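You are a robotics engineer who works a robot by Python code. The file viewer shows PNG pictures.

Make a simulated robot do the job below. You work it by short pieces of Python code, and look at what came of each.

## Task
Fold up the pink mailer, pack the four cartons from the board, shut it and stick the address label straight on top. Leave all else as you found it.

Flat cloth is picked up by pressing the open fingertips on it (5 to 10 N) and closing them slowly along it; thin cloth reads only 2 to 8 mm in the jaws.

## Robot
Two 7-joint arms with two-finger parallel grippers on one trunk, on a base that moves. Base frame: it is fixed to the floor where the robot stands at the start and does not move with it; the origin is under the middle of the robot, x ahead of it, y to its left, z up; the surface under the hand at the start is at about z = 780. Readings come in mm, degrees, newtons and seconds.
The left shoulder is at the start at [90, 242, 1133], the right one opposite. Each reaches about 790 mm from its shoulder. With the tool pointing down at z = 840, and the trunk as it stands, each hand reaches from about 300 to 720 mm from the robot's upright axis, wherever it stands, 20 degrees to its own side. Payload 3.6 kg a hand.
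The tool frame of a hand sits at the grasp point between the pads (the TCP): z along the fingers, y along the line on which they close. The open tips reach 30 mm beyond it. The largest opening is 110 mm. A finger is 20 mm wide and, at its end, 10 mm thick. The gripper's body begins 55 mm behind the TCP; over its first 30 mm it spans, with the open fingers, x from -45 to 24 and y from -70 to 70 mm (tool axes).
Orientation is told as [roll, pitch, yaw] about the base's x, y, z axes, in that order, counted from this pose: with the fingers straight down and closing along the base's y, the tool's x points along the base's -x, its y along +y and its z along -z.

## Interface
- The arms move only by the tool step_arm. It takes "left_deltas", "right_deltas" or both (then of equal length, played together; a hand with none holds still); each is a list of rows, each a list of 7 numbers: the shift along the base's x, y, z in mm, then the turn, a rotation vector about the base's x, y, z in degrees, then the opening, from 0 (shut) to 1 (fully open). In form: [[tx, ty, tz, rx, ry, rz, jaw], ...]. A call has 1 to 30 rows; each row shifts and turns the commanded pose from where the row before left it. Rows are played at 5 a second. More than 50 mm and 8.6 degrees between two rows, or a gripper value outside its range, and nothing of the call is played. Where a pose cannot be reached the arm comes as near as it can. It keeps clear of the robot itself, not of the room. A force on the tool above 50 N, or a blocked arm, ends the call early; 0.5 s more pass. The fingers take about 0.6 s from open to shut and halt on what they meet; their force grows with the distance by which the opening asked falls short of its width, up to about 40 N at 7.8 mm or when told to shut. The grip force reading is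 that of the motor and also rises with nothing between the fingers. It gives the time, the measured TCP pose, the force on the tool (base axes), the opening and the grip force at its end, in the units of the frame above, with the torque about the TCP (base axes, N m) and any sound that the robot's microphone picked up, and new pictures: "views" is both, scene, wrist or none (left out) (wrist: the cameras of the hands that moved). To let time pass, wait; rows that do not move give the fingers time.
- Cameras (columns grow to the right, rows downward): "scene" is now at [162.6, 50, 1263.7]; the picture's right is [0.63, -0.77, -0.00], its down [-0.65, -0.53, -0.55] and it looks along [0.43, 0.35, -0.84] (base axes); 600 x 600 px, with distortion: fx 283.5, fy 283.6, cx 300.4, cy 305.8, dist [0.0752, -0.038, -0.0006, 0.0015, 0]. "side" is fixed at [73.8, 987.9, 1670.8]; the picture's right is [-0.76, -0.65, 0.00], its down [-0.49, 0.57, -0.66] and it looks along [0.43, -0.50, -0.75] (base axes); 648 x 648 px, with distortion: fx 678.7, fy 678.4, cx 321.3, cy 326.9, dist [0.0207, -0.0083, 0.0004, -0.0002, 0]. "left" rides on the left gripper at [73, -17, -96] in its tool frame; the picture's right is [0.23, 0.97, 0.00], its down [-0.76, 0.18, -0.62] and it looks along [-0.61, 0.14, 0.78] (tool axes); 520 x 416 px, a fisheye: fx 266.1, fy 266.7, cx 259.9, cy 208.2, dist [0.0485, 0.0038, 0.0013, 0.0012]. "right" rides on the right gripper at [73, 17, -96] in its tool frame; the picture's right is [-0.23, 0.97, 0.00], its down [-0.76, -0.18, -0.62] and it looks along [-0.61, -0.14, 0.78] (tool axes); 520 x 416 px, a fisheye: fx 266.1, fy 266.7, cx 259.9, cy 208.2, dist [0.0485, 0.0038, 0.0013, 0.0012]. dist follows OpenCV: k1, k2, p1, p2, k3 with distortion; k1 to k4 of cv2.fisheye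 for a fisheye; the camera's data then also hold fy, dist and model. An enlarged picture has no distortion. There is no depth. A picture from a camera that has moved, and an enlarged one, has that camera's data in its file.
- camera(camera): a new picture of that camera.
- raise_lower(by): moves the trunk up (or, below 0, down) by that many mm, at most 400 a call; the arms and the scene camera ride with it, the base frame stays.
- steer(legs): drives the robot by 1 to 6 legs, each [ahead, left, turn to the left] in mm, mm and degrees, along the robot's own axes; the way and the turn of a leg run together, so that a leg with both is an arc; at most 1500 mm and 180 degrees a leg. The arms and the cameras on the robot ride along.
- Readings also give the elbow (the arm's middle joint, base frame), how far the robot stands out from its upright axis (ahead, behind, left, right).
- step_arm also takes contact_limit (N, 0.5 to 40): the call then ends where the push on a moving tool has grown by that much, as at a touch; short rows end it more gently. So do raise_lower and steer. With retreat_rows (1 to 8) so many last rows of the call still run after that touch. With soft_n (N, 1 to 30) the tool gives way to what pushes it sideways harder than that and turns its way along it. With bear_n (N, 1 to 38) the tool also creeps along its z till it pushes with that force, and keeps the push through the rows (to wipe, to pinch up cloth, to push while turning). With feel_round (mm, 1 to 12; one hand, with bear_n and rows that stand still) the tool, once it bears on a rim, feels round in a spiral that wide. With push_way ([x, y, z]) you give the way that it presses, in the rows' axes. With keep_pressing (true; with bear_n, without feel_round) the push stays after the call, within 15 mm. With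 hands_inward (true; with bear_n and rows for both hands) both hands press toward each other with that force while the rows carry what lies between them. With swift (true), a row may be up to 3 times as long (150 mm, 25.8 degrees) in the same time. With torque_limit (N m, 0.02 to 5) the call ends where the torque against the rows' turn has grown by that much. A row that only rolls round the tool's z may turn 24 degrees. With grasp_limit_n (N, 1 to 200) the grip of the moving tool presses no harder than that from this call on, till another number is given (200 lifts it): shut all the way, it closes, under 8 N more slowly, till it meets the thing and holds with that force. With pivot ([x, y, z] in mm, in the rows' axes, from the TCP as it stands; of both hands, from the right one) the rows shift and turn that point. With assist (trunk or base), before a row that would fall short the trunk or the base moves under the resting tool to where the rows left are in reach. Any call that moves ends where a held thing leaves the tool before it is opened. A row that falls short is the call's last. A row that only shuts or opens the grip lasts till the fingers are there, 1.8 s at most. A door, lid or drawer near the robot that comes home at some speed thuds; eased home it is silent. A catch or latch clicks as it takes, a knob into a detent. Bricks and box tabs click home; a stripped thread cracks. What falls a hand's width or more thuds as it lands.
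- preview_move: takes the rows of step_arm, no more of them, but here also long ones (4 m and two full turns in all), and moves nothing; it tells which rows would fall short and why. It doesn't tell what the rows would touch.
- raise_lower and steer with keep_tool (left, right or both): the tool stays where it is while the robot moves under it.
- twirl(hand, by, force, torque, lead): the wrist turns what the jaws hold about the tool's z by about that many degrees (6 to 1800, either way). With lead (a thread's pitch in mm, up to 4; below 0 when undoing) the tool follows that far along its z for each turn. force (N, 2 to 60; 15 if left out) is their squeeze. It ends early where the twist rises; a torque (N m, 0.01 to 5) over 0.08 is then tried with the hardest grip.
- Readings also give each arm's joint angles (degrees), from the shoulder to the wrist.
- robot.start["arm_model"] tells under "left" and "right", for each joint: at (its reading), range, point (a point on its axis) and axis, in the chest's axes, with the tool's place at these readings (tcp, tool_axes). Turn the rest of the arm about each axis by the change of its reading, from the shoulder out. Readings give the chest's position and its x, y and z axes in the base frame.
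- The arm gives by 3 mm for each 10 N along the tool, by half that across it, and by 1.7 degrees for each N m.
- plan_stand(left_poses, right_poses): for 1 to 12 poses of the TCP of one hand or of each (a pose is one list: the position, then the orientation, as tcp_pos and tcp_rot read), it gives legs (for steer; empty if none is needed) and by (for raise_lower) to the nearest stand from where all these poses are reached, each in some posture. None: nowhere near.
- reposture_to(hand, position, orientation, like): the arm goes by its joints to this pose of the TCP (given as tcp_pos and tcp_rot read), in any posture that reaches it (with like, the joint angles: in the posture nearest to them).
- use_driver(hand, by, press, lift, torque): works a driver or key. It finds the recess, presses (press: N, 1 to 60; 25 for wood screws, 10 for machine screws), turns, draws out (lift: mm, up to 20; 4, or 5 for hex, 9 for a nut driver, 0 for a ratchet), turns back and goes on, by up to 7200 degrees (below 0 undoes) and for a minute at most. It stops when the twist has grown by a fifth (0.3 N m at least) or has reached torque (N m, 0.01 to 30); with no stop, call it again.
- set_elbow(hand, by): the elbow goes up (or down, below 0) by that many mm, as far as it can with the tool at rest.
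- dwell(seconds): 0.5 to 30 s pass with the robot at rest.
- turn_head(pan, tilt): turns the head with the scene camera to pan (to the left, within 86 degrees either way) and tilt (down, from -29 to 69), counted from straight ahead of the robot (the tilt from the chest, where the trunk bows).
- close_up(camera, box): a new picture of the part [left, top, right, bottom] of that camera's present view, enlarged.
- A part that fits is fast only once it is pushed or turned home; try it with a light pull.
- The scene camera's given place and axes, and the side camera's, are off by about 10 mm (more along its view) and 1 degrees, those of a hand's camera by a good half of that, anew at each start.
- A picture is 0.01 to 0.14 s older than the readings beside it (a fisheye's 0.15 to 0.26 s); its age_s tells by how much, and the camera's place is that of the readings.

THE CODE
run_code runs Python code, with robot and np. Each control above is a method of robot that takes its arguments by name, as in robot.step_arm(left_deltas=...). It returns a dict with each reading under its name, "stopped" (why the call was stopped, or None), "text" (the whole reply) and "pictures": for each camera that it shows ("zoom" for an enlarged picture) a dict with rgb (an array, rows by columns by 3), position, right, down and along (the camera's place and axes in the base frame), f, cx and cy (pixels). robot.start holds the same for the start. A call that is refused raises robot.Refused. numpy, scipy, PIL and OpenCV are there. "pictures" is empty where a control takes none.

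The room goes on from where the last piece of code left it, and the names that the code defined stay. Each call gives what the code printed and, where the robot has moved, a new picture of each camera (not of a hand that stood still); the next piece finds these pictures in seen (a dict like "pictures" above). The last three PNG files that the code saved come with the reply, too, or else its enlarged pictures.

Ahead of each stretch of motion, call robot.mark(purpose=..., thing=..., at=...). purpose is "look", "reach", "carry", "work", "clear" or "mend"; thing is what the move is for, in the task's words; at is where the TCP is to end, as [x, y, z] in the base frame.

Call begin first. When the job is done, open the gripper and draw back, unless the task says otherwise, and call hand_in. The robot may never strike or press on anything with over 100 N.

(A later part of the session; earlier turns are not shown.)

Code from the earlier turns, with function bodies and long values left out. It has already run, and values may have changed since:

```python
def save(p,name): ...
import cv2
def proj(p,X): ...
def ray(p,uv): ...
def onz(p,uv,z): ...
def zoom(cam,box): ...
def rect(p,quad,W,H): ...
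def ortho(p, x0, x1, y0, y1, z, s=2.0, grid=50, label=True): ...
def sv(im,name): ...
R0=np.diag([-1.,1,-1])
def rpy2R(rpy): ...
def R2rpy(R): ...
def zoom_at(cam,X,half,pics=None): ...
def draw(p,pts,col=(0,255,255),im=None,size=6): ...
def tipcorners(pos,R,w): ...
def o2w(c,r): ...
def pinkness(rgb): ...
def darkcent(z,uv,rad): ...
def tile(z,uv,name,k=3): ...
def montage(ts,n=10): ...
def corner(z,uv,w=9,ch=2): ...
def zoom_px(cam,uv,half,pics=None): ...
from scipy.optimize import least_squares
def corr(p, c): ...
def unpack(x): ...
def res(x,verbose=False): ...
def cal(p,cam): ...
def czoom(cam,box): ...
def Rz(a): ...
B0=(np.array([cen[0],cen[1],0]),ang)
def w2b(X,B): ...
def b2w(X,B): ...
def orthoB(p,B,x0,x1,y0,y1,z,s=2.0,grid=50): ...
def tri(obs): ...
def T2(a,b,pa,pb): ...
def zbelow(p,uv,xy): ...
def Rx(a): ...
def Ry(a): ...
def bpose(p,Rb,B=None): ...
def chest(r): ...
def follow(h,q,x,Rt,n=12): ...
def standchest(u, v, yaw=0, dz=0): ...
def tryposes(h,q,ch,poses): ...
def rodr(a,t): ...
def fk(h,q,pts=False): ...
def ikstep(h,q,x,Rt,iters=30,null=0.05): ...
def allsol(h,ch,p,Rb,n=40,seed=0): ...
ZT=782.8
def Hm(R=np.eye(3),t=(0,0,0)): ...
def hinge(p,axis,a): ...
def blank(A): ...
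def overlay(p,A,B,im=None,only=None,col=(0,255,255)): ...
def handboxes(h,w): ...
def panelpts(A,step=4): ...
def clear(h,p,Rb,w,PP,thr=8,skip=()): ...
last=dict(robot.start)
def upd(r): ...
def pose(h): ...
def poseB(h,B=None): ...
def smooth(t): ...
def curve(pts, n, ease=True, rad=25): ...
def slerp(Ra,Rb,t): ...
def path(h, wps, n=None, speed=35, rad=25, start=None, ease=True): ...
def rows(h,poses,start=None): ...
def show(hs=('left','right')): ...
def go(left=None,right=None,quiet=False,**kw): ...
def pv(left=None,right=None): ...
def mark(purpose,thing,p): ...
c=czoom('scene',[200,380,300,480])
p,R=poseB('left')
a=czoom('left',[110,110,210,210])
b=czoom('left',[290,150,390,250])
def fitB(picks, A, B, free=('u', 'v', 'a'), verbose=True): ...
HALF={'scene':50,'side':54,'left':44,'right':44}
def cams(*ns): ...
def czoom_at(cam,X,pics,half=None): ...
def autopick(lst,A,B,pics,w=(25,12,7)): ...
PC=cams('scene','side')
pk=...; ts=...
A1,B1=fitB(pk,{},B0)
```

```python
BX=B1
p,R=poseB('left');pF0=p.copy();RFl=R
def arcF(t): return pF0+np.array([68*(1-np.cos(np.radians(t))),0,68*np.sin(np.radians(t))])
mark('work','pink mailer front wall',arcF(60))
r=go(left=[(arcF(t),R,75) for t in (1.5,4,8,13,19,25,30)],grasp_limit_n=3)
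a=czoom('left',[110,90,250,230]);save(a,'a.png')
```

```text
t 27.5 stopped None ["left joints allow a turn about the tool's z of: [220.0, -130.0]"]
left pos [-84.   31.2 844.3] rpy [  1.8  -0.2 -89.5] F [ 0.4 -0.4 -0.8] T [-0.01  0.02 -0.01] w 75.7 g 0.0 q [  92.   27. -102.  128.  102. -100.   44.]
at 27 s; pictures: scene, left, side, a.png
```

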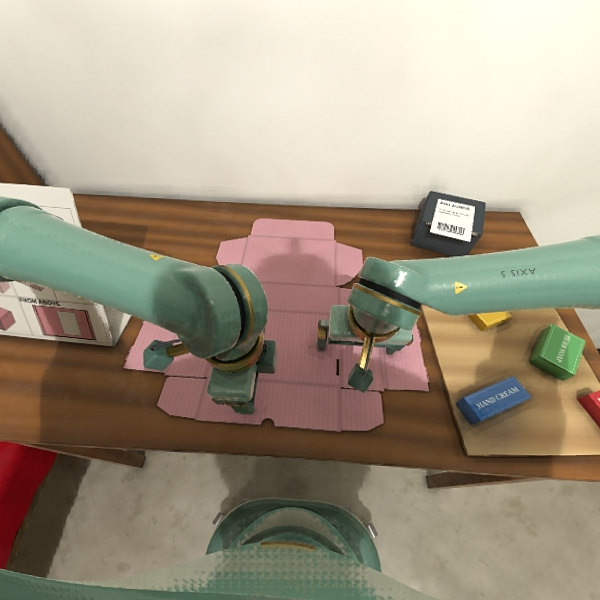

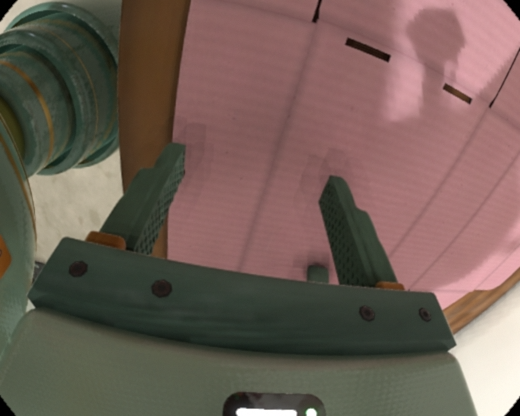

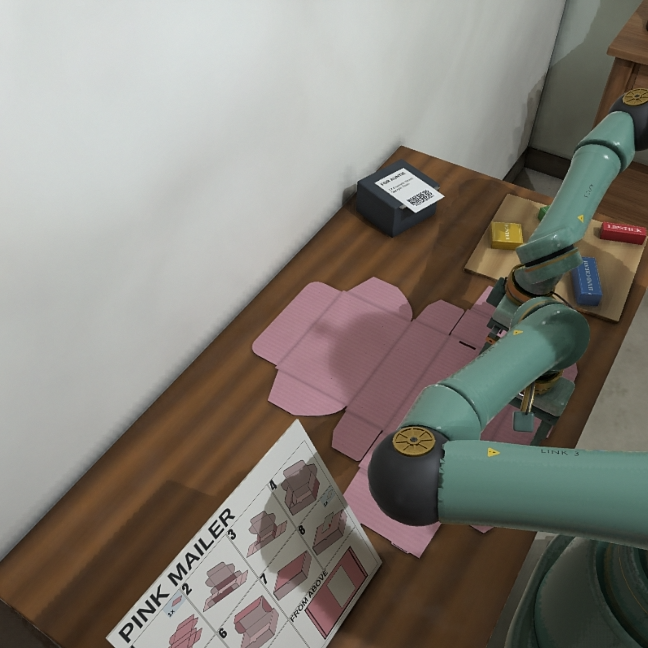

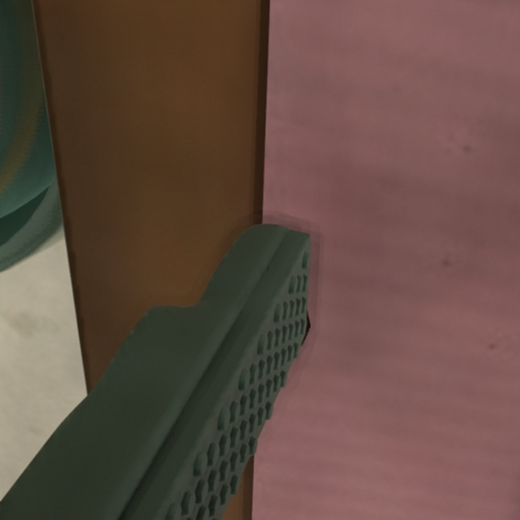

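```python
PC=cams('scene','side','right','left')
a=czoom('scene',[140,330,400,450]);sv(overlay(a,{},BX),'b.png')
b=czoom('side',[440,470,548,578]);c=czoom('right',[100,0,340,120]);sv(overlay(b,{},BX),'c.png')
pk,ts=autopick([('side','dl',6),('side','dr',6),('side','Il',11),('scene','Ir',11),('scene','Il',11),('scene','eFr',3),('scene','eFl',3),('scene','eFr',4),('scene','eFl',4),('side','eFl',3)],{'F':6},BX,PC)
sv(montage(ts),'a.png')
A1,B2=fitB(pk,{'F':6},BX,free=('u','v','a','F'))
```

```text
fit {'F': -0.4} d {'u': np.float64(1.3), 'v': np.float64(0.26), 'a': np.float64(-0.29), 'F': np.float64(-6.45)} res [0.3 0.4 0.2 0.4 0.1 0.2 0.1 0.2 0.2 0.2]
at 27 s; pictures: b.png, c.png, a.png
```

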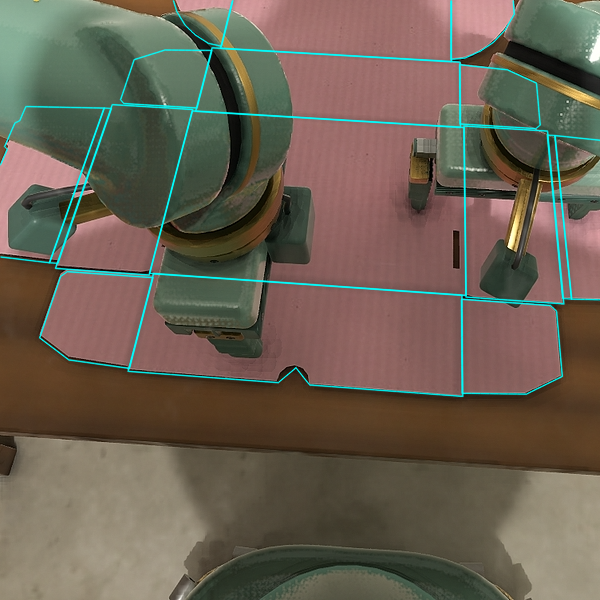

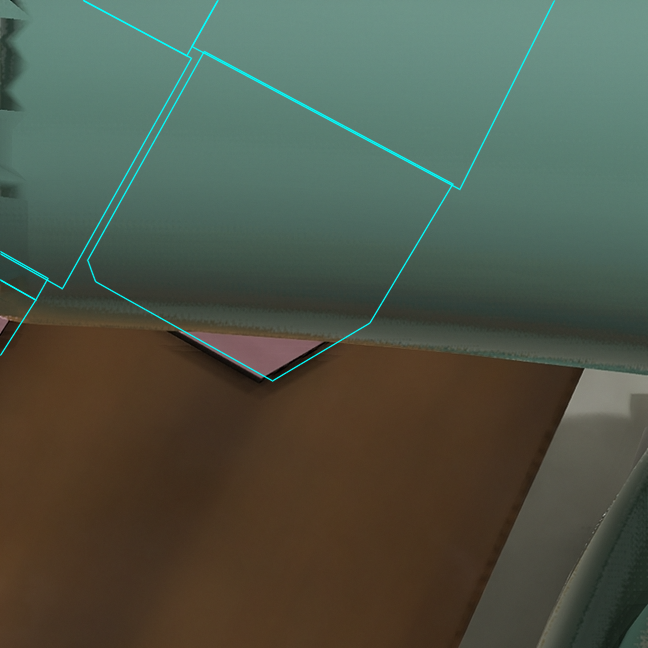

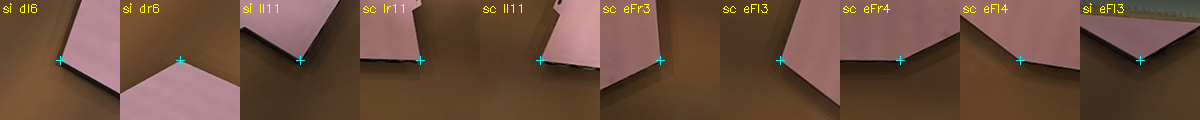

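```python
BX=B2
G=blank({});ts=[]
for cam,n,i in [('side','dl',6),('side','Il',11),('side','L',2)]:
    X=b2w(G[n][i],BX);z=czoom_at(cam,X,PC);u=corner(z,proj(z,X)[0],7)
    X=onz(z,u,ZT)[0];k=10
    M=np.float32([[k,0,200-k*u[0]],[0,k,200-k*u[1]]]);t=cv2.warpAffine(np.asarray(z['rgb']).astype(np.uint8),M,(400,400),flags=cv2.INTER_CUBIC)
    t=np.clip(t*1.5,0,255).astype(np.uint8)
    for d in range(5):
        q=(proj(z,X-[0,0,d])[0]-u)*k+200;cv2.drawMarker(t,(int(q[0]),int(q[1])),(0,255,255),0,8,1)
    ts.append(t)
sv(np.hstack(ts),'a.png')
```

```text
at 27 s; pictures: a.png
```

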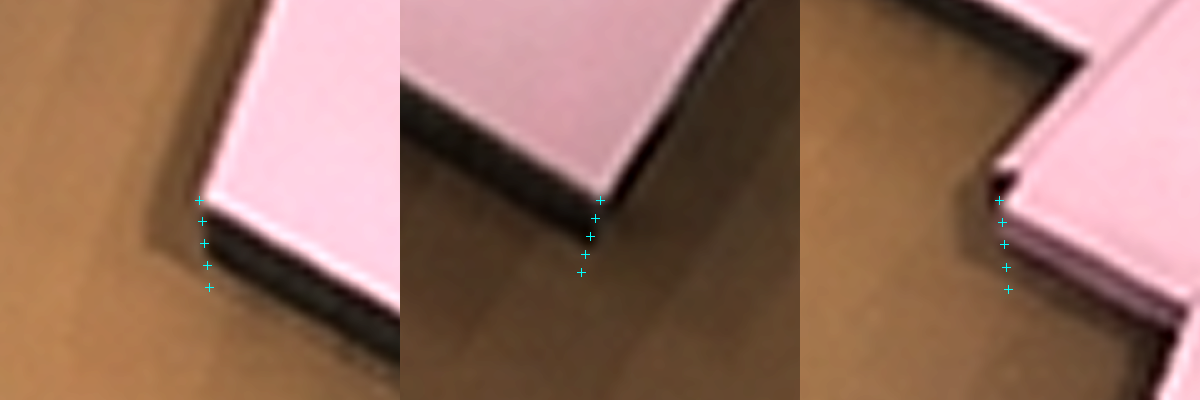

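```python
p,R=poseB('right')
mark('work','pink mailer',p)
go(right=[(p,R,110)]*3,bear_n=30,keep_pressing=True,push_way=[0,0,-1])
RF=Ry(-2.5)@Rz(-90)
mark('mend','pink mailer front wall',[-89.5,27,812])
go(left=path('left',[([-89.5,27,832],RF,110),([-89.5,27,816],RF,110)],n=5,rad=8),grasp_limit_n=200)
p,R=poseB('left')
go(left=[(p+[0,0,-1.5*i],R,110) for i in range(1,7)],contact_limit=2.5)
a=czoom('left',[110,110,210,210]);save(a,'a.png')
```

```text
t 28.2 stopped None ["right joints allow a turn about the tool's z of: [300.0, -90.0]"]
right pos [  -2.1 -140.8  814.2] rpy [  0.2 -10.4   0.4] F [ 3.  -5.1 31.4] T [-0.15  0.06 -0.2 ] w 109.9 g 0.0 q [  91.   30. -105.  118. -146.   92. -114.]
t 30.1 stopped None ["left joints allow a turn about the tool's z of: [220.0, -130.0]"]
left pos [-88.6  27.7 816.6] rpy [  2.6  -0.3 -90.2] F [ 0.6 -0.2 -0.4] T [-0.02  0.01 -0.02] w 109.9 g 0.0 q [  88.   26. -104.  127.   96.  -98.   43.]
t 31.6 stopped stopped in row 5 (left hand): the force on the tool changed by as much as was asked; the commanded pose now lies on the row's line, as far along as the tool got ["left joints allow a turn about the tool's z of: [220.0, -130.0]", "stopped in row 5 (left hand): the force on the tool changed by as much as was asked; the commanded pose now lies on the row's line, as far along as the tool got"]
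left pos [-88.2  25.8 811.4] rpy [  2.6  -0.3 -90.2] F [0.  0.2 0. ] T [ 0.02 -0.02  0.01] w 109.9 g 0.1 q [  87.   26. -104.  126.   95.  -98.   43.]
at 32 s; pictures: scene, left, side, a.png
```

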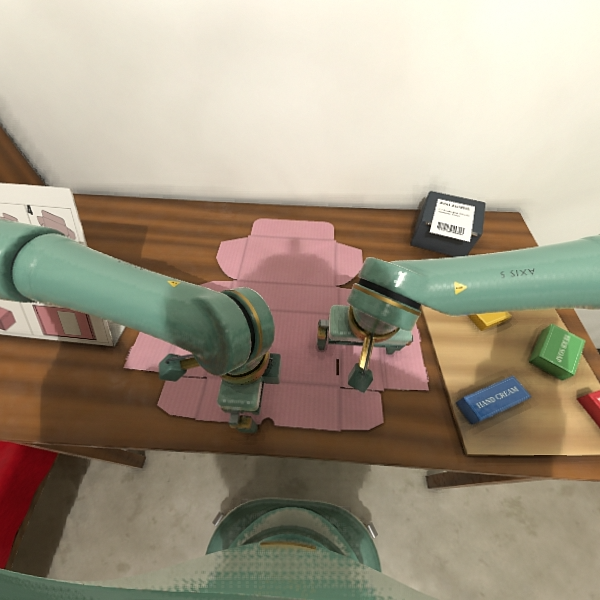

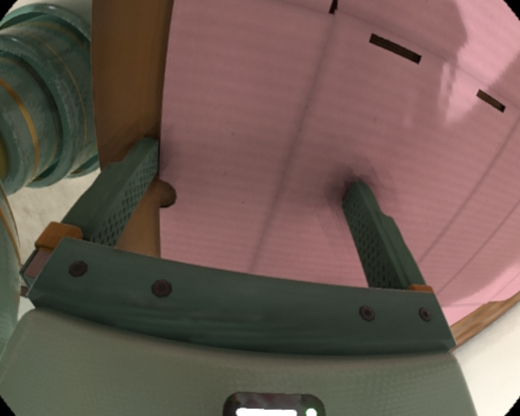

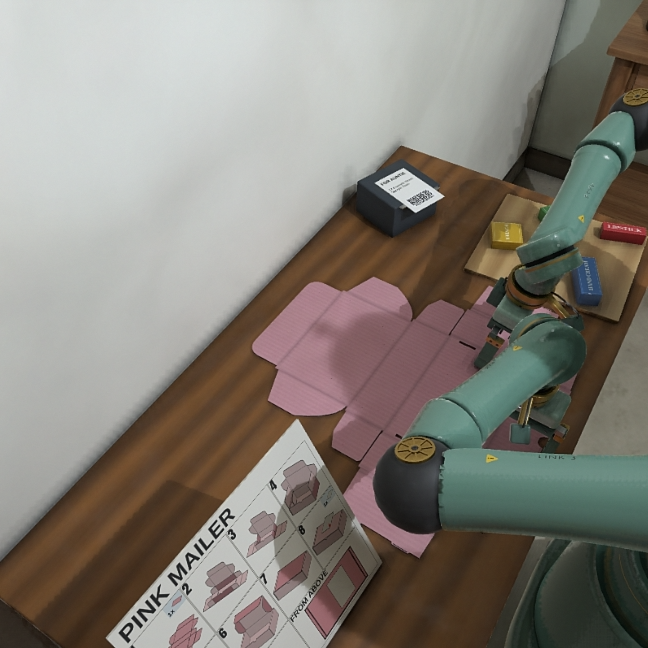

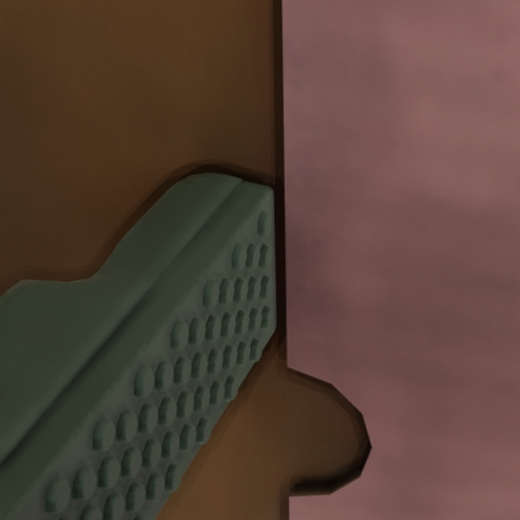

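```python
p,R=poseB('left')
mark('work','pink mailer front wall',p+[0,0,5])
r=go(left=[(p+[0,0,-1.0],R,110)]+[(p+[0,0,-1.0],R,110)]*3)
p,R=poseB('left')
r=go(left=[(p,R,90)]*4,grasp_limit_n=4)
show(['right'])
a=czoom('left',[110,110,210,210]);save(a,'a.png')
```

```text
t 32.5 stopped None ["left joints allow a turn about the tool's z of: [220.0, -130.0]"]
left pos [-88.3  25.7 811.2] rpy [  2.3   0.  -90.1] F [ 2.3 -0.4  2.1] T [0.02 0.09 0.  ] w 109.5 g 0.0 q [  87.   26. -104.  126.   95.  -98.   43.]
t 38.3 stopped None ["left joints allow a turn about the tool's z of: [220.0, -130.0]"]
left pos [-90.7  25.8 811.7] rpy [  1.8   0.2 -90.2] F [-5.9  0.4  0.4] T [-0.02  0.19 -0.04] w 98.7 g 3.0 q [  87.   25. -105.  126.   96.  -98.   43.]
right pos [  -2.1 -140.7  814.2] rpy [  0.2 -10.5   0.4] F [ 3.3 -4.3 29.9] T [-0.15  0.01 -0.28] w 109.9 g 0.0 q [  91.   30. -105.  118. -146.   92. -113.]
at 38 s; pictures: scene, left, side, a.png
```

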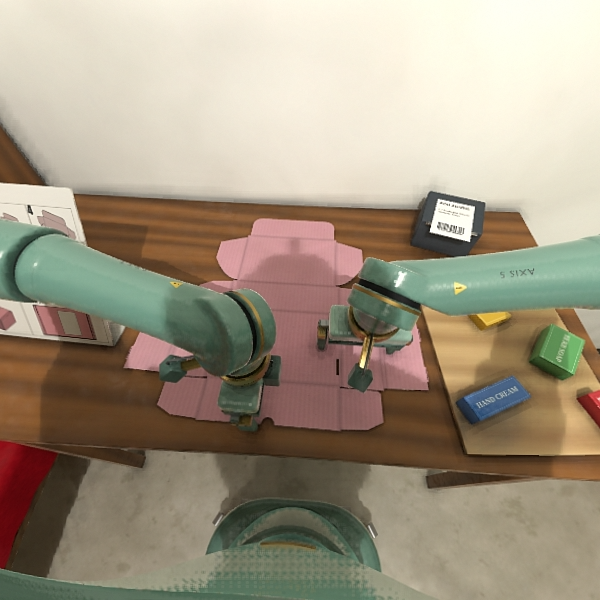

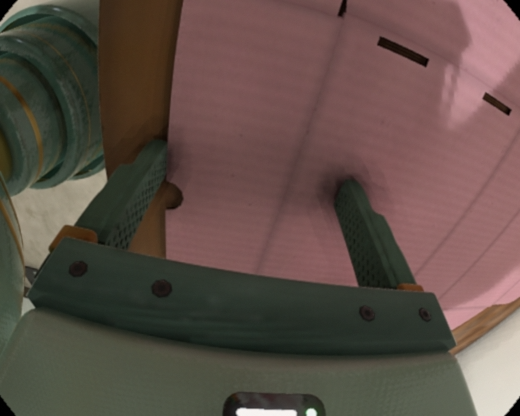

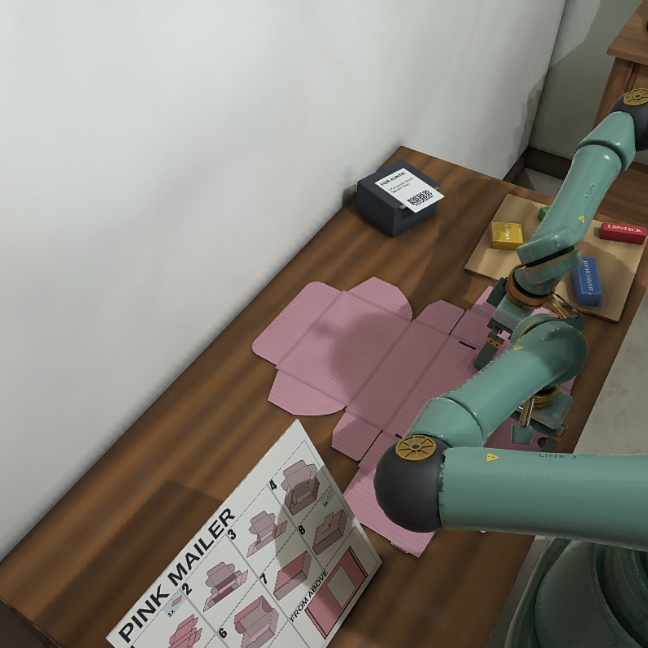

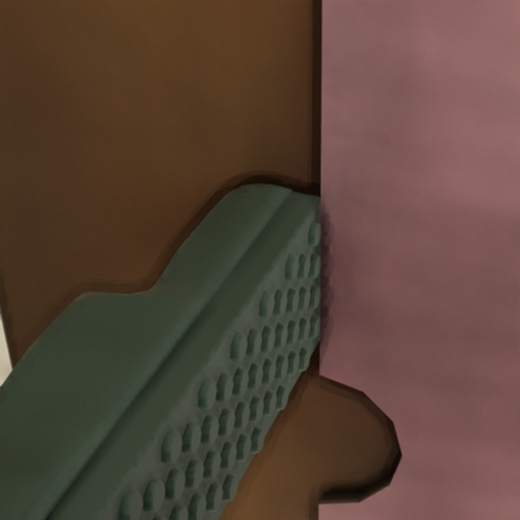

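```python
p,R=poseB('left');pF0=p.copy()
r=go(left=[(p+[0,0,z],R,90) for z in (0.5,1.2,2.2,3.5,5,6.5,6.5,6.5,6.5)])
a=czoom('left',[110,110,210,210]);save(a,'a.png')
```

```text
t 42.4 stopped None ["left joints allow a turn about the tool's z of: [220.0, -130.0]"]
left pos [-91.3  26.  818.2] rpy [  1.8   0.5 -90.3] F [-8.3  2.1 -1.8] T [ 0.07  0.22 -0.15] w 94.6 g 4.6 q [  88.   25. -104.  126.   97.  -99.   44.]
at 42 s; pictures: scene, left, side, a.png
```

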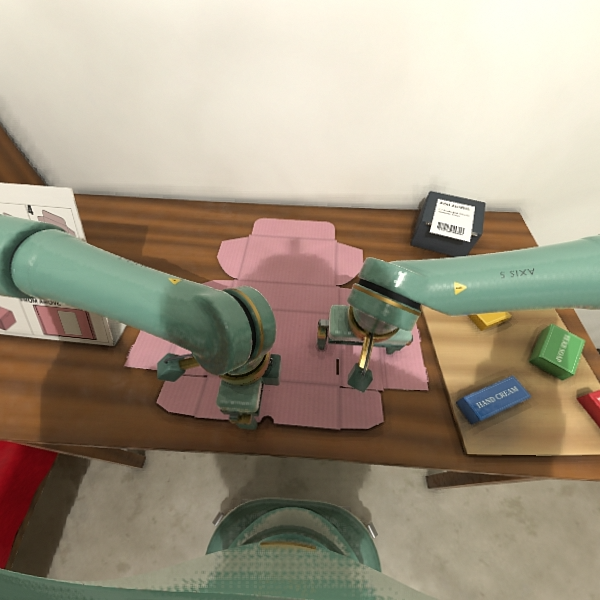

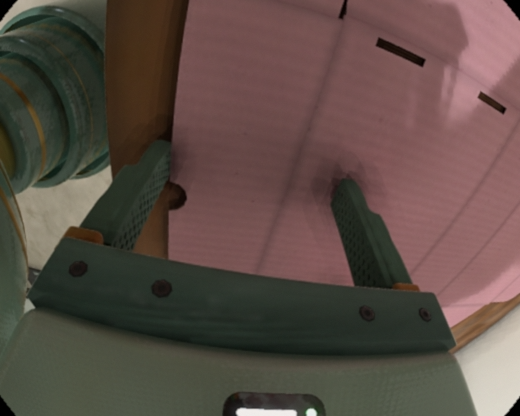

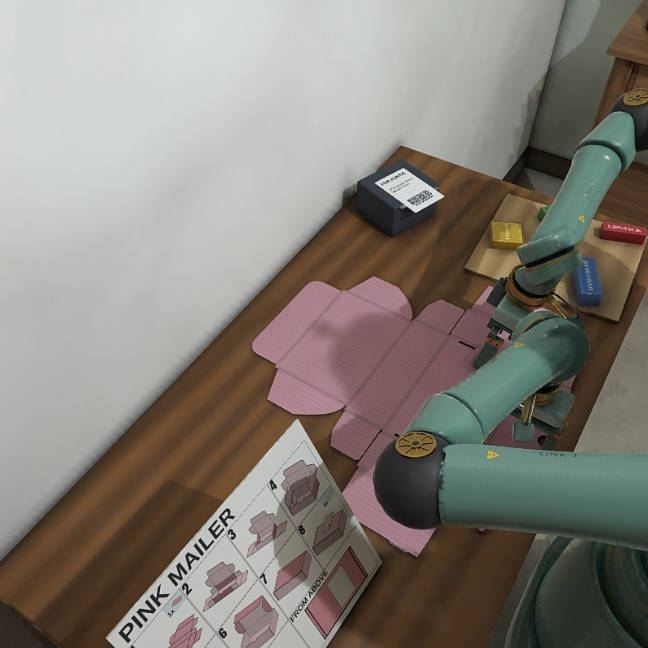

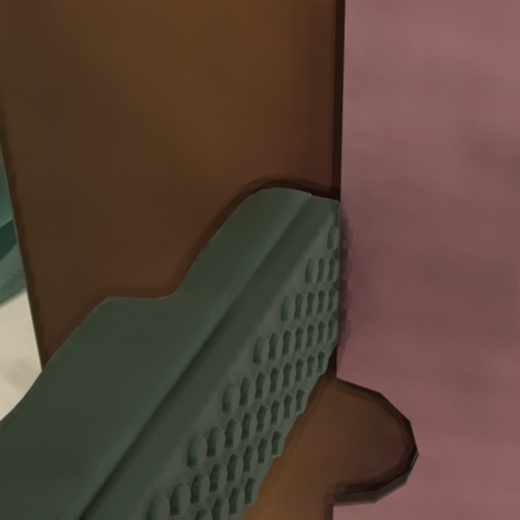

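```python
p,R=poseB('left')
mark('mend','pink mailer front wall',p+[0,0,-7])
go(left=[(p+[0,0,-3],R,101),(p+[0,0,-7],R,101),(p+[0,0,-7.3],R,101),(p+[0,0,-7.3],R,101),(p+[0,0,-7.3],R,101)])
a=czoom('left',[110,110,210,210]);save(a,'a.png')
```

```text
t 43.5 stopped None ["left joints allow a turn about the tool's z of: [210.0, -130.0]"]
left pos [-87.7  24.9 814.3] rpy [  1.8   0.  -90.4] F [0.8 1.9 8.3] T [ 0.02  0.33 -0.03] w 101.3 g 0.1 q [  88.   26. -104.  126.   96.  -98.   42.]
at 44 s; pictures: scene, left, side, a.png
```

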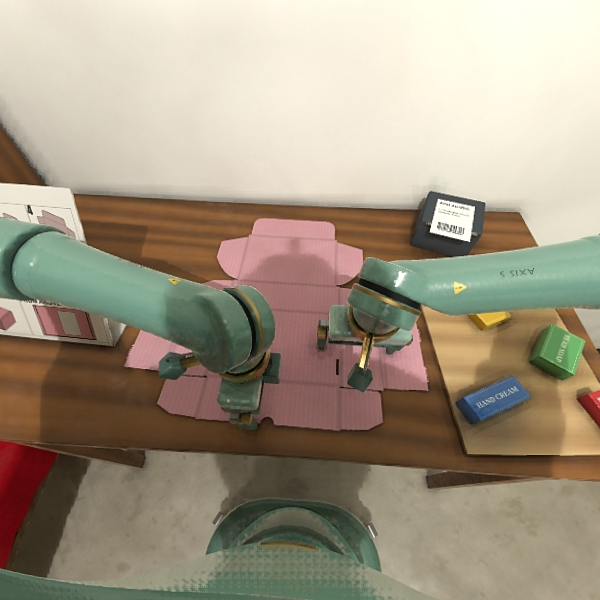

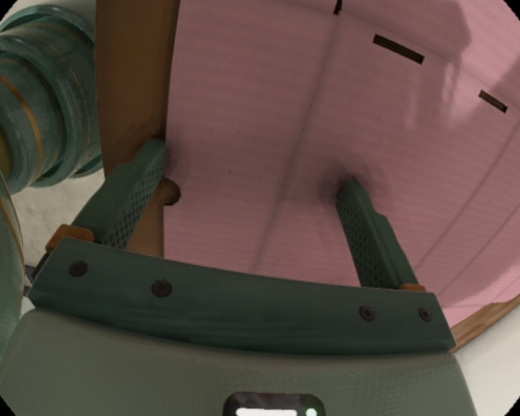

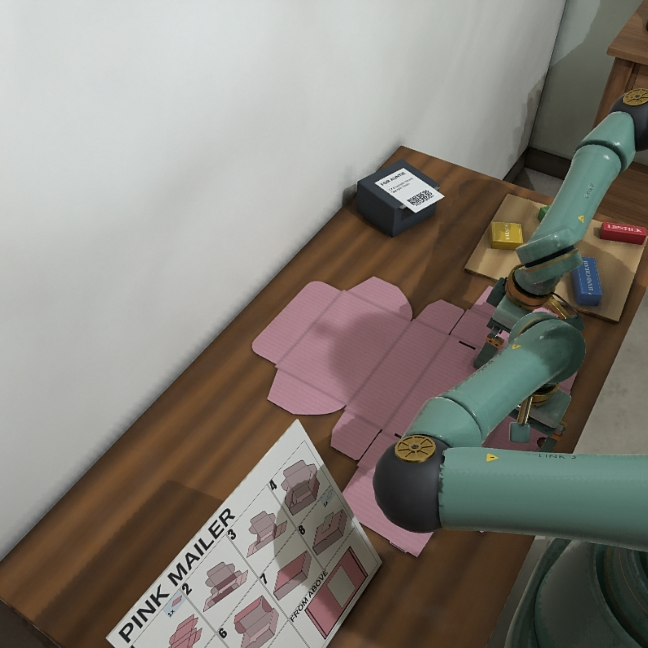

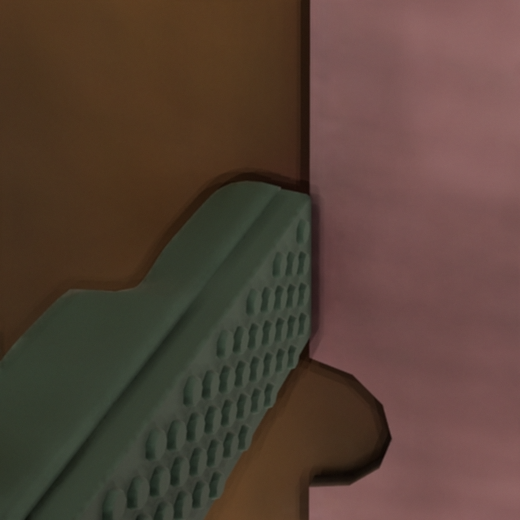

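```python
p,R=poseB('left')
go(left=[(p,R,109)]*2+[(p+[0,0,-0.8],R,109)]*4)
if last['left_tcp_pos'][2]<812.8:
    p,R=poseB('left')
    r=go(left=[(p,R,80)]*4,grasp_limit_n=4.5)
a=czoom('left',[110,110,210,210]);save(a,'a.png')
```

```text
t 45.3 stopped None ["left joints allow a turn about the tool's z of: [210.0, -130.0]"]
left pos [-89.4  24.8 811.8] rpy [  2.    0.  -90.3] F [2.1 0.9 5.3] T [0.01 0.24 0.01] w 109.2 g 0.1 q [  87.   26. -104.  126.   96.  -98.   42.]
t 51.1 stopped None ["left joints allow a turn about the tool's z of: [210.0, -130.0]"]
left pos [-92.  25. 811.] rpy [  1.6   0.  -90.5] F [-7.7  0.8  2.9] T [-0.01  0.26  0.  ] w 95.9 g 3.8 q [  87.   26. -105.  126.   96.  -98.   42.]
at 51 s; pictures: scene, left, side, a.png
```

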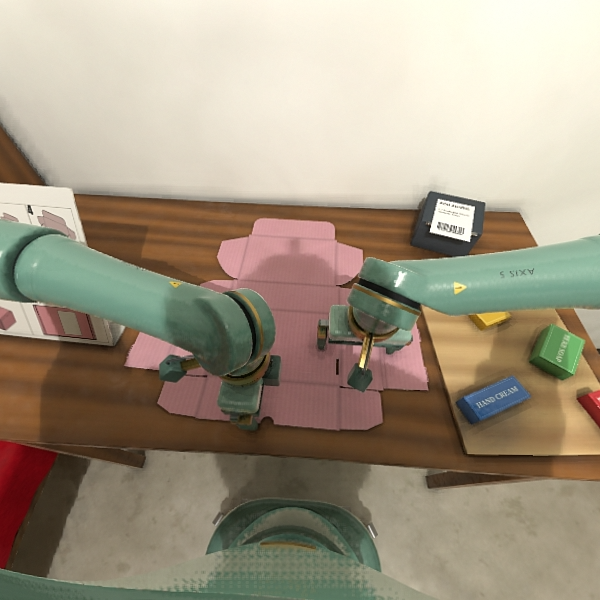

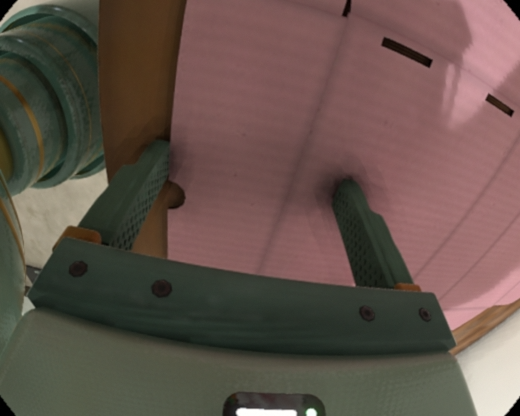

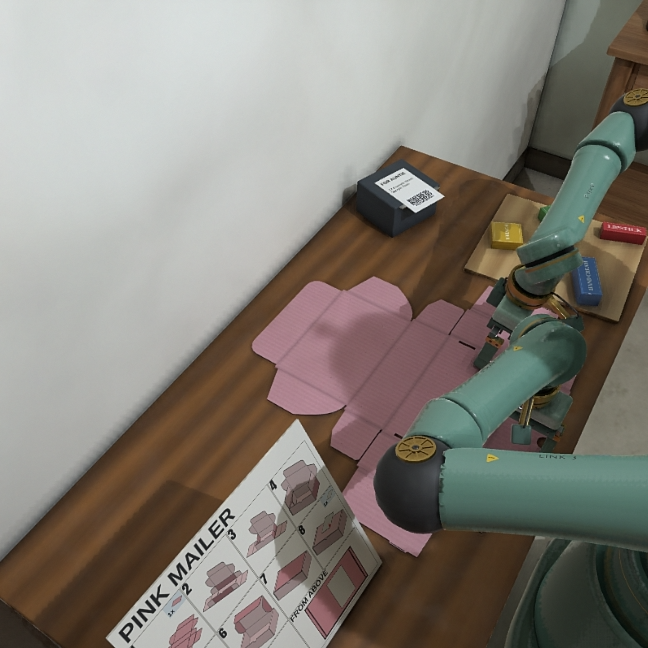

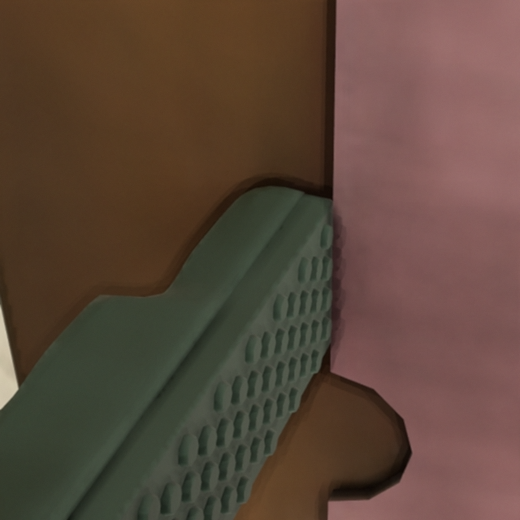

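```python
p,R=poseB('left');pF0=p.copy()
mark('work','pink mailer front wall',arcF(55))
r=go(left=[(arcF(t),R,88) for t in (7,20,34,47,55)])
a=czoom('left',[110,90,250,230]);save(a,'a.png')
```

```text
t 53.0 stopped None ["left joints allow a turn about the tool's z of: [220.0, -140.0]"]
left pos [-58.3  26.  865.6] rpy [  2.4   0.2 -90.1] F [ 0.8  0.1 -0.7] T [-0.   -0.01  0.  ] w 89.1 g 0.1 q [  96.   26. -100.  124.  107. -100.   39.]
at 53 s; pictures: scene, left, side, a.png
```

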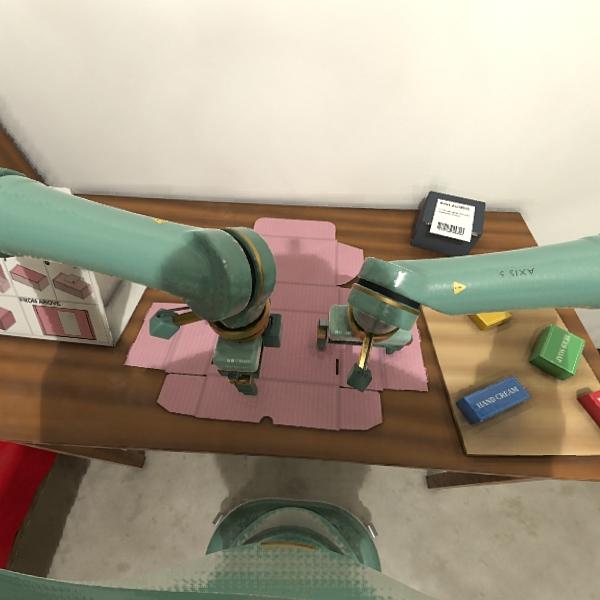

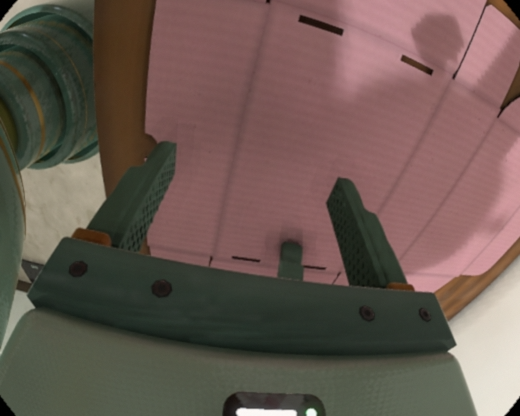

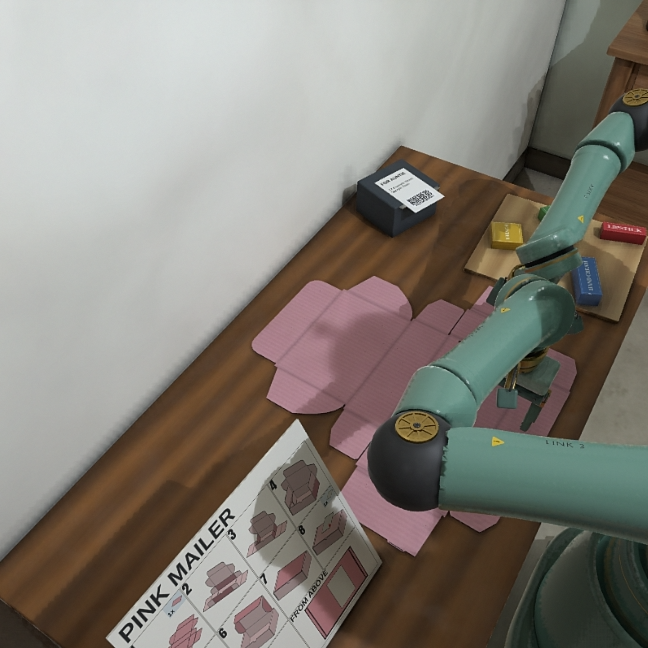

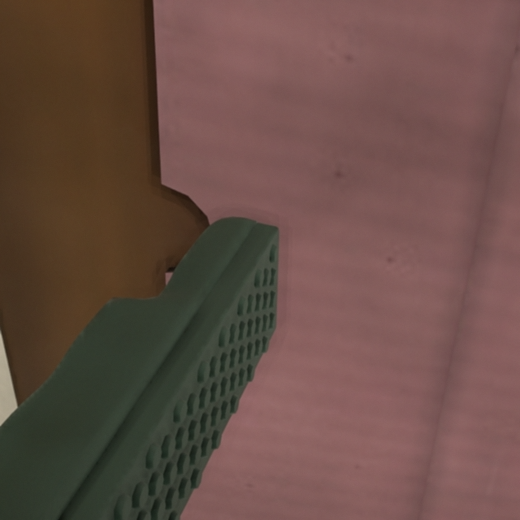

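```python
PC=cams('scene','side','right','left')
Bg=(BX[0]+Rz(BX[1])@np.array([3,0,0]),BX[1]-1.0)
pk,ts=autopick([('side','dl',6),('side','dr',6),('side','Il',11),('scene','Ir',11),('scene','Il',11),('scene','eFr',3),('scene','eFl',3),('scene','eFr',4),('scene','eFl',4),('side','eFl',3)],{'F':0},Bg,PC)
sv(montage(ts),'a.png')
A1,B3=fitB(pk,{'F':0},BX,free=('u','v','a','F'))
print(w2b(B3[0],B0),B3[1]-B0[1]);show()
```

```text
fit {'F': -0.4} d {'u': np.float64(2.47), 'v': np.float64(0.45), 'a': np.float64(-0.71), 'F': np.float64(-0.42)} res [0.3 0.5 0.2 0.4 0.1 0.3 0.1 0.1 0.2 0.2]
[5.78 0.42 0.  ] -1.5799581338158921
left pos [-58.3  26.  865.6] rpy [  2.4   0.2 -90.1] F [ 0.8  0.1 -0.7] T [-0.   -0.01  0.  ] w 89.1 g 0.1 q [  96.   26. -100.  124.  107. -100.   39.]
right pos [  -2.5 -138.9  814.4] rpy [  0.1 -10.4   0.1] F [ 3.4 -3.2 30. ] T [-0.14  0.04 -0.44] w 109.9 g 0.1 q [  91.   30. -105.  118. -146.   92. -113.]
at 53 s; pictures: a.png
```

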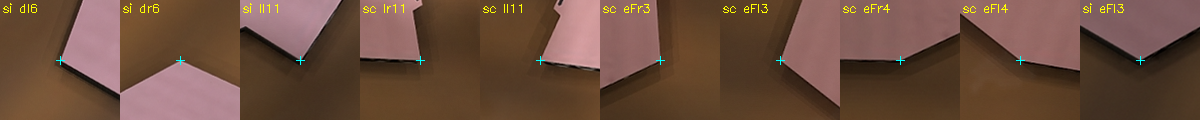

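```python
BX=B3
rb=w2b(np.array(last['robot x, y, heading'][:2]+[0]),BX);print('robot in box frame',rb,last['robot x, y, heading'][2]-BX[1])
cp,cR=chest(last);ch=(w2b(cp,BX),Rz(BX[1]).T@cR)
HF=np.array([-71.2,0,781.2])
def pinchF(t,v=55,rt=34,psi=30):
    # wall at angle t; finger tips rt from the hinge
    Rb=Ry(t-90)@Rx(-psi)@Rz(-90);d=(Rb@R0)[:,2]
    tip=HF+np.array([-rt*np.cos(np.radians(t)),v,rt*np.sin(np.radians(t))])
    return tip-30*d,Rb
q=last['left_joint angles']
L=[('t%d'%t,*pinchF(t)) for t in (60,20,10,30,60,90,110,130)]
tryposes('left',q,ch,L)
for t in (20,90,125): print(t,pinchF(t)[0],clear('left',*pinchF(t),2.3,panelpts({'F':t}),thr=15))
```

```text
robot in box frame [-425.2  -49.2    0. ] 1.6469768299162242
left t60 [  91.   54. -126.  144.   22.  -55.   36.] 10.1 1.4 elbow [-159.  434. 1081.]
left t20 [  43.   56. -111.  135.  -43.  -73.   39.] 0.0 0.0 elbow [-259.  435.  961.]
left t10 [ 29.  55. -99. 127. -61. -69.  41.] 0.0 0.0 elbow [-296.  429.  939.]
left t30 [ 30.  60. -90. 141. -28. -61.  23.] 0.0 0.0 elbow [-296.  445.  961.]
left t60 [  93.   53. -129.  144.   21.  -55.   38.] 10.1 1.4 elbow [-154.  431. 1087.]
left t90 [  93.   53. -109.  130.   91.  -52.   -1.] 0.0 0.0 elbow [-150.  429. 1095.]
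left t110 [ 84.  48. -96. 113. 125. -71. -12.] 0.0 0.0 elbow [-135.  408. 1062.]
left t130 [ 73.  39. -82.  92. 146. -97.  -6.] 0.0 0.0 elbow [-122.  370. 1013.]
20 [-127.56   70.    801.71] [('F', 'tip+', -0.4), ('F', 'fin+', -0.4), ('F', 'tip-', 2.7), ('F', 'fin-', 2.7)]
90 [-71.2   70.   841.18] [('F', 'tip+', 0.8), ('F', 'fin+', 0.8), ('F', 'tip-', 1.5), ('F', 'fin-', 1.5)]
125 [-36.8   70.   830.33] [('F', 'tip+', 1.4), ('F', 'fin+', 1.4), ('F', 'tip-', 0.9), ('F', 'fin-', 0.9)]
at 53 s; pictures: none, as the robot has not moved
```

```python
for v,psi in ((55,30),(50,38),(20,35)):
    pa,Ra=pinchF(20,v=v,psi=psi)
    pre=pa-55*(Ra@R0)[:,2]
    ps=[(np.array([-150,v+50,880.]),slerp(poseB('left')[1],Ra,0.6),70),(pre,Ra,50),(pa,Ra,50)]+[(*pinchF(t,v=v,psi=psi),0) for t in range(30,131,10)]
    print(v,psi);pv(left=ps)
```

```text
55 30
preview 14 left hand would fall short: row 1, 2, 3, 4, 5, 6, 7, 8 (row 1: joint 4 at its end (1 is at the shoulder); short by 77.0 mm and 28.0 degrees; another posture of the arm reaches the last pose; with assist the robot looks for a place from which the rows are in reach)
50 38
preview 14 left hand would fall short: row 1, 2, 3, 4, 5, 6, 7, 8 (row 1: joint 4 at its end (1 is at the shoulder); short by 76.0 mm and 29.0 degrees; another posture of the arm reaches the last pose; with assist the robot looks for a place from which the rows are in reach)
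20 35
preview 14 left hand would fall short: row 1, 2, 3, 4, 5, 6, 7, 8 (row 1: joint 4 at its end (1 is at the shoulder); short by 62.0 mm and 28.0 degrees; another posture of the arm reaches the last pose; with assist the robot looks for a place from which the rows are in reach)
at 53 s; pictures: scene, side
```

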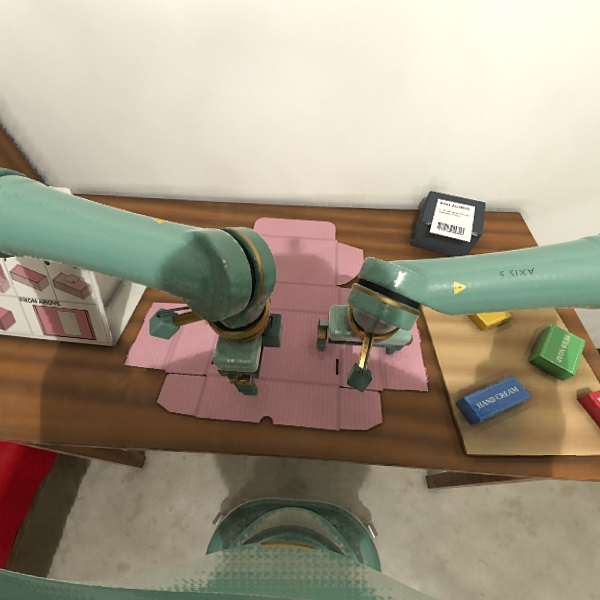

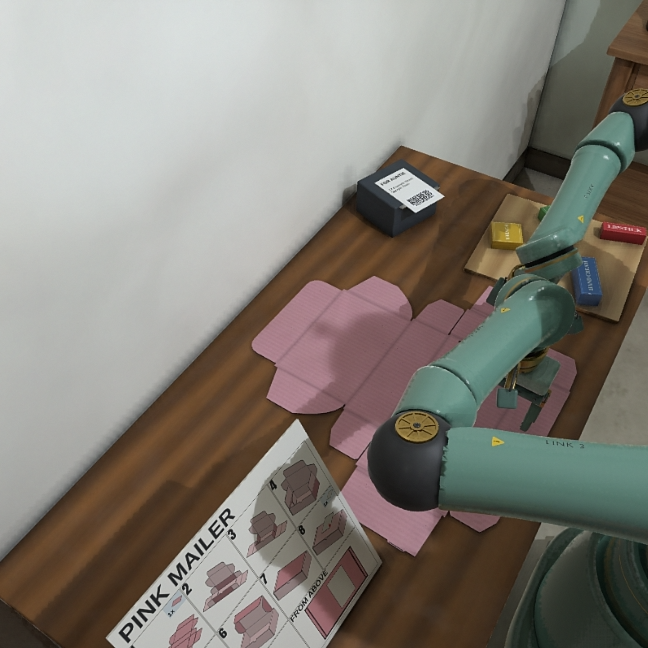

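```python
for v,psi in ((26,0),(26,10),(26,45),(45,45),(30,40)):
    ps=[(*pinchF(t,v=v,psi=psi,rt=52),110) for t in (90,70,50,35,20)]+[(*pinchF(t,v=v,psi=psi),0) for t in range(20,131,10)]
    print(v,psi,clear('left',*pinchF(125,v=v,psi=psi),2.3,panelpts({'F':125}),thr=15,skip=('F',)));pv(left=ps)
```

```text
26 0 []
preview 17 left hand would fall short: row 3, 4, 5, 6, 7, 8, 9, 10 (row 3: the arm would meet the robot's body; short by 23.0 mm and 16.0 degrees; another posture of the arm reaches the last pose; with assist the robot looks for a place from which the rows are in reach)
26 10 []
preview 17 left hand would fall short: row 3, 4, 5, 6, 7, 8, 9, 10 (row 3: joint 4 at its end (1 is at the shoulder); short by 28.0 mm and 19.0 degrees; another posture of the arm reaches the last pose; with assist the robot looks for a place from which the rows are in reach)
26 45 [('base', 'tip+', 14.1), ('eFl', 'rail', 13.4), ('eFl', 'body', 13.7), ('eFl', 'cam', -5.3)]
preview 17 left hand would fall short: row 3 (row 3: joint 4 at its end (1 is at the shoulder); short by 5.0 mm and 3.0 degrees; another posture of the arm reaches the last pose; with assist the robot looks for a place from which the rows are in reach)
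45 45 [('base', 'tip+', 14.1), ('eFl', 'rail', 10.6), ('eFl', 'body', 14.9), ('eFl', 'cam', 4.5), ('eFl', 'fin+', 13.1), ('eFl', 'brk+', 10.6), ('eFl', 'fin-', 13.0), ('eFl', 'brk-', 10.5)]
preview 17 left hand would fall short: row 3 (row 3: joint 4 at its end (1 is at the shoulder); short by 5.0 mm and 3.0 degrees; another posture of the arm reaches the last pose; with assist the robot looks for a place from which the rows are in reach)
30 40 [('base', 'tip+', 14.7), ('eFl', 'cam', 2.5)]
preview 17 left hand would fall short: row 3, 4, 5 (row 3: joint 4 at its end (1 is at the shoulder); short by 22.0 mm and 16.0 degrees; another posture of the arm reaches the last pose; with assist the robot looks for a place from which the rows are in reach)
at 53 s; pictures: scene, side
```

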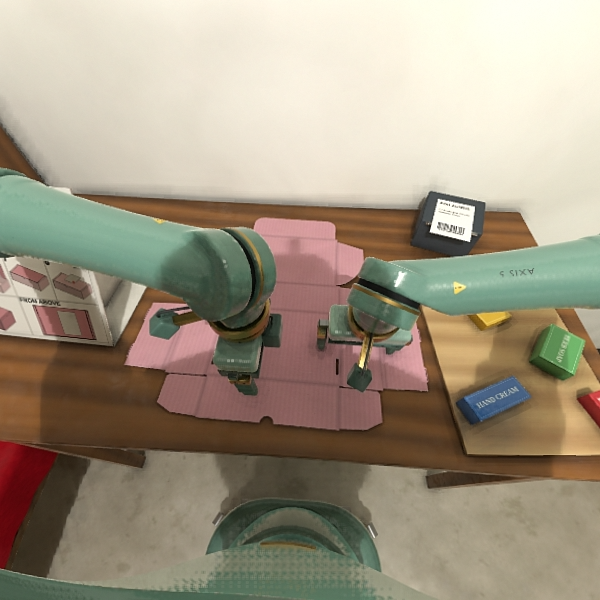

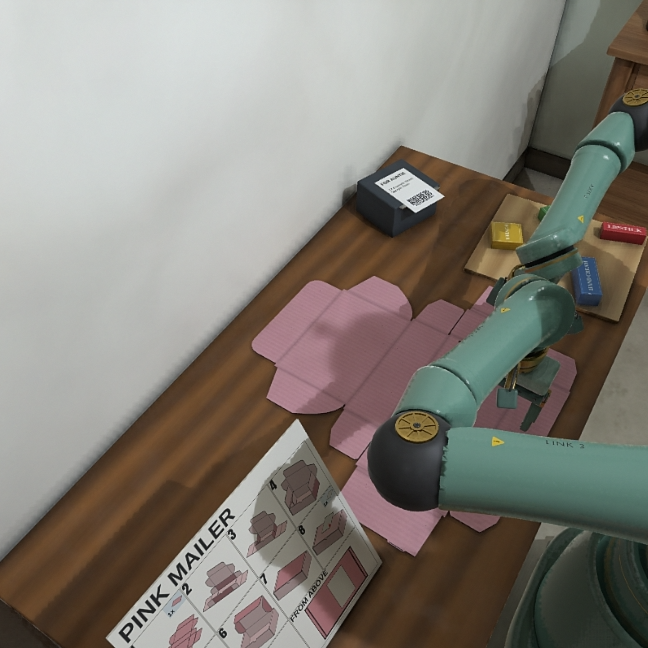

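```python
for du,v,psi in ((45,45,33),(60,45,30),(60,45,20)):
    o=np.array([du,0,0])
    ps=[(*pinchF(t,v=v,psi=psi,rt=52),110) for t in (90,70,50,35,20)]+[(*pinchF(t,v=v,psi=psi),0) for t in range(20,131,10)]
    ps=[(p+o,R,w) for p,R,w in ps]
    print(du,v,psi,clear('left',*pinchF(125,v=v,psi=psi),2.3,panelpts({'F':125}),thr=15,skip=('F',)));pv(left=ps)
```

```text
45 45 33 []
preview 17 every row is in reach
60 45 30 []
preview 17 every row is in reach
60 45 20 []
preview 17 left hand would fall short: row 3, 4 (row 3: joint 4 at its end (1 is at the shoulder); short by 5.0 mm and 3.0 degrees; another posture of the arm reaches the last pose; with assist the robot looks for a place from which the rows are in reach)
at 53 s; pictures: scene, side
```

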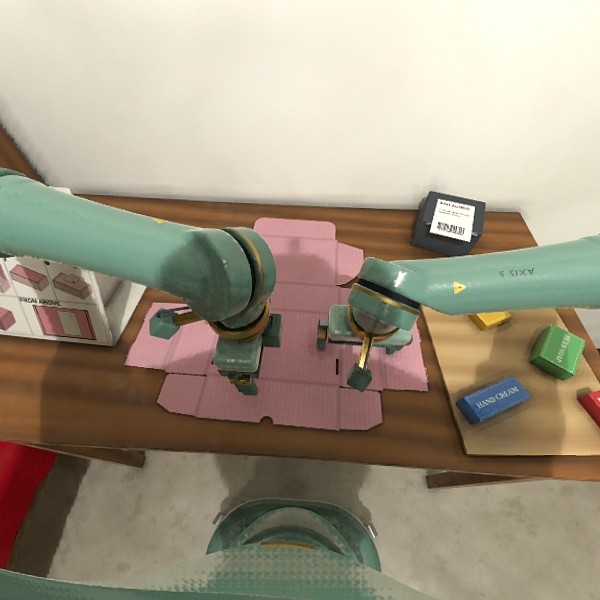

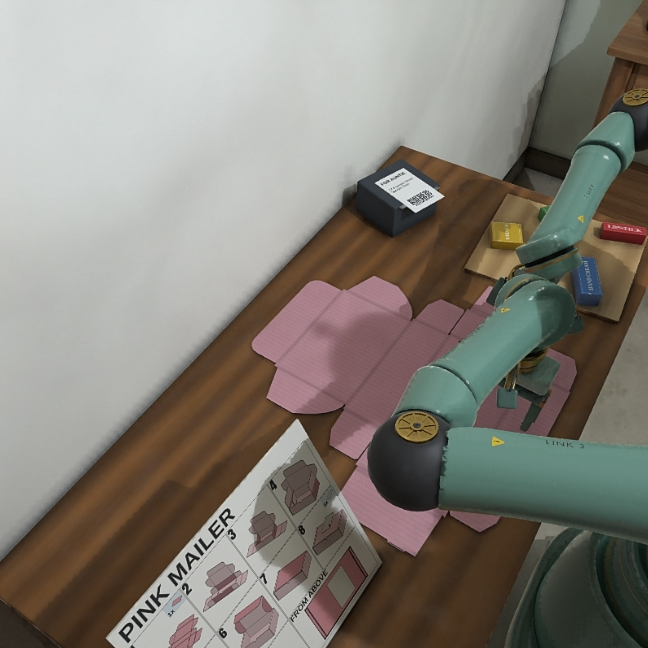

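```python
p,R=poseB('right')
mark('carry','pink mailer',p+[-84,0,0])
go(right=path('right',[(p+[-84,0,0],R,110)],n=8),bear_n=14,keep_pressing=True,push_way=[0,0,-1])
mark('reach','pink mailer front wall',[-190,26,866])
r=upd(robot.steer(legs=[[-134,0,0]],keep_tool='right'));print(r['stopped'],r['robot x, y, heading']);show()
PC=cams('scene','side')
Bg=(BX[0]+Rz(BX[1])@np.array([-84,0,0]),BX[1])
pk,ts=autopick([('side','dl',6),('side','dr',6),('side','Il',11),('scene','Ir',11),('scene','Il',11),('scene','eFr',3),('scene','eFl',3),('scene','eFr',4),('scene','Il',2),('side','Il',2)],{'F':0},Bg,PC)
sv(montage(ts),'a.png')
A1,B4=fitB(pk,{'F':0},Bg)
print(w2b(B4[0],B0),B4[1]-B0[1])
```

```text
t 55.0 stopped None ["right joints allow a turn about the tool's z of: [280.0, -120.0]"]
right pos [ -85.5 -139.1  814.6] rpy [  0.1 -10.5   1.5] F [ 5.7 -0.8 13.7] T [-0.05 -0.11  0.  ] w 109.9 g 0.0 q [  90.   29. -110.  133. -155.   99. -100.]
None [-232.1, 260.3, 8.3]
left pos [-195.5   18.9  865.2] rpy [  2.3   0.1 -89.6] F [-0.1  0.8  0.3] T [-0.01 -0.01  0.01] w 89.1 g 0.0 q [  96.   26. -100.  124.  107. -100.   39.]
right pos [ -88.7 -140.5  814.5] rpy [  0.1 -10.1   1.6] F [ 2.4  1.4 12.1] T [-0.1  -0.01  0.08] w 109.9 g 0.0 q [  93.   28. -105.  108. -139.   87. -121.]
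fit {'F': 0.0} d {'u': np.float64(-0.21), 'v': np.float64(1.06), 'a': np.float64(0.14)} res [0.8 2.5 2.6 4.1 6.2 0.8 1.  0.8 0.7 1.5]
[-78.37   3.81   0.  ] -1.4406084587419778
at 58 s; pictures: scene, right, left, side, a.png
```

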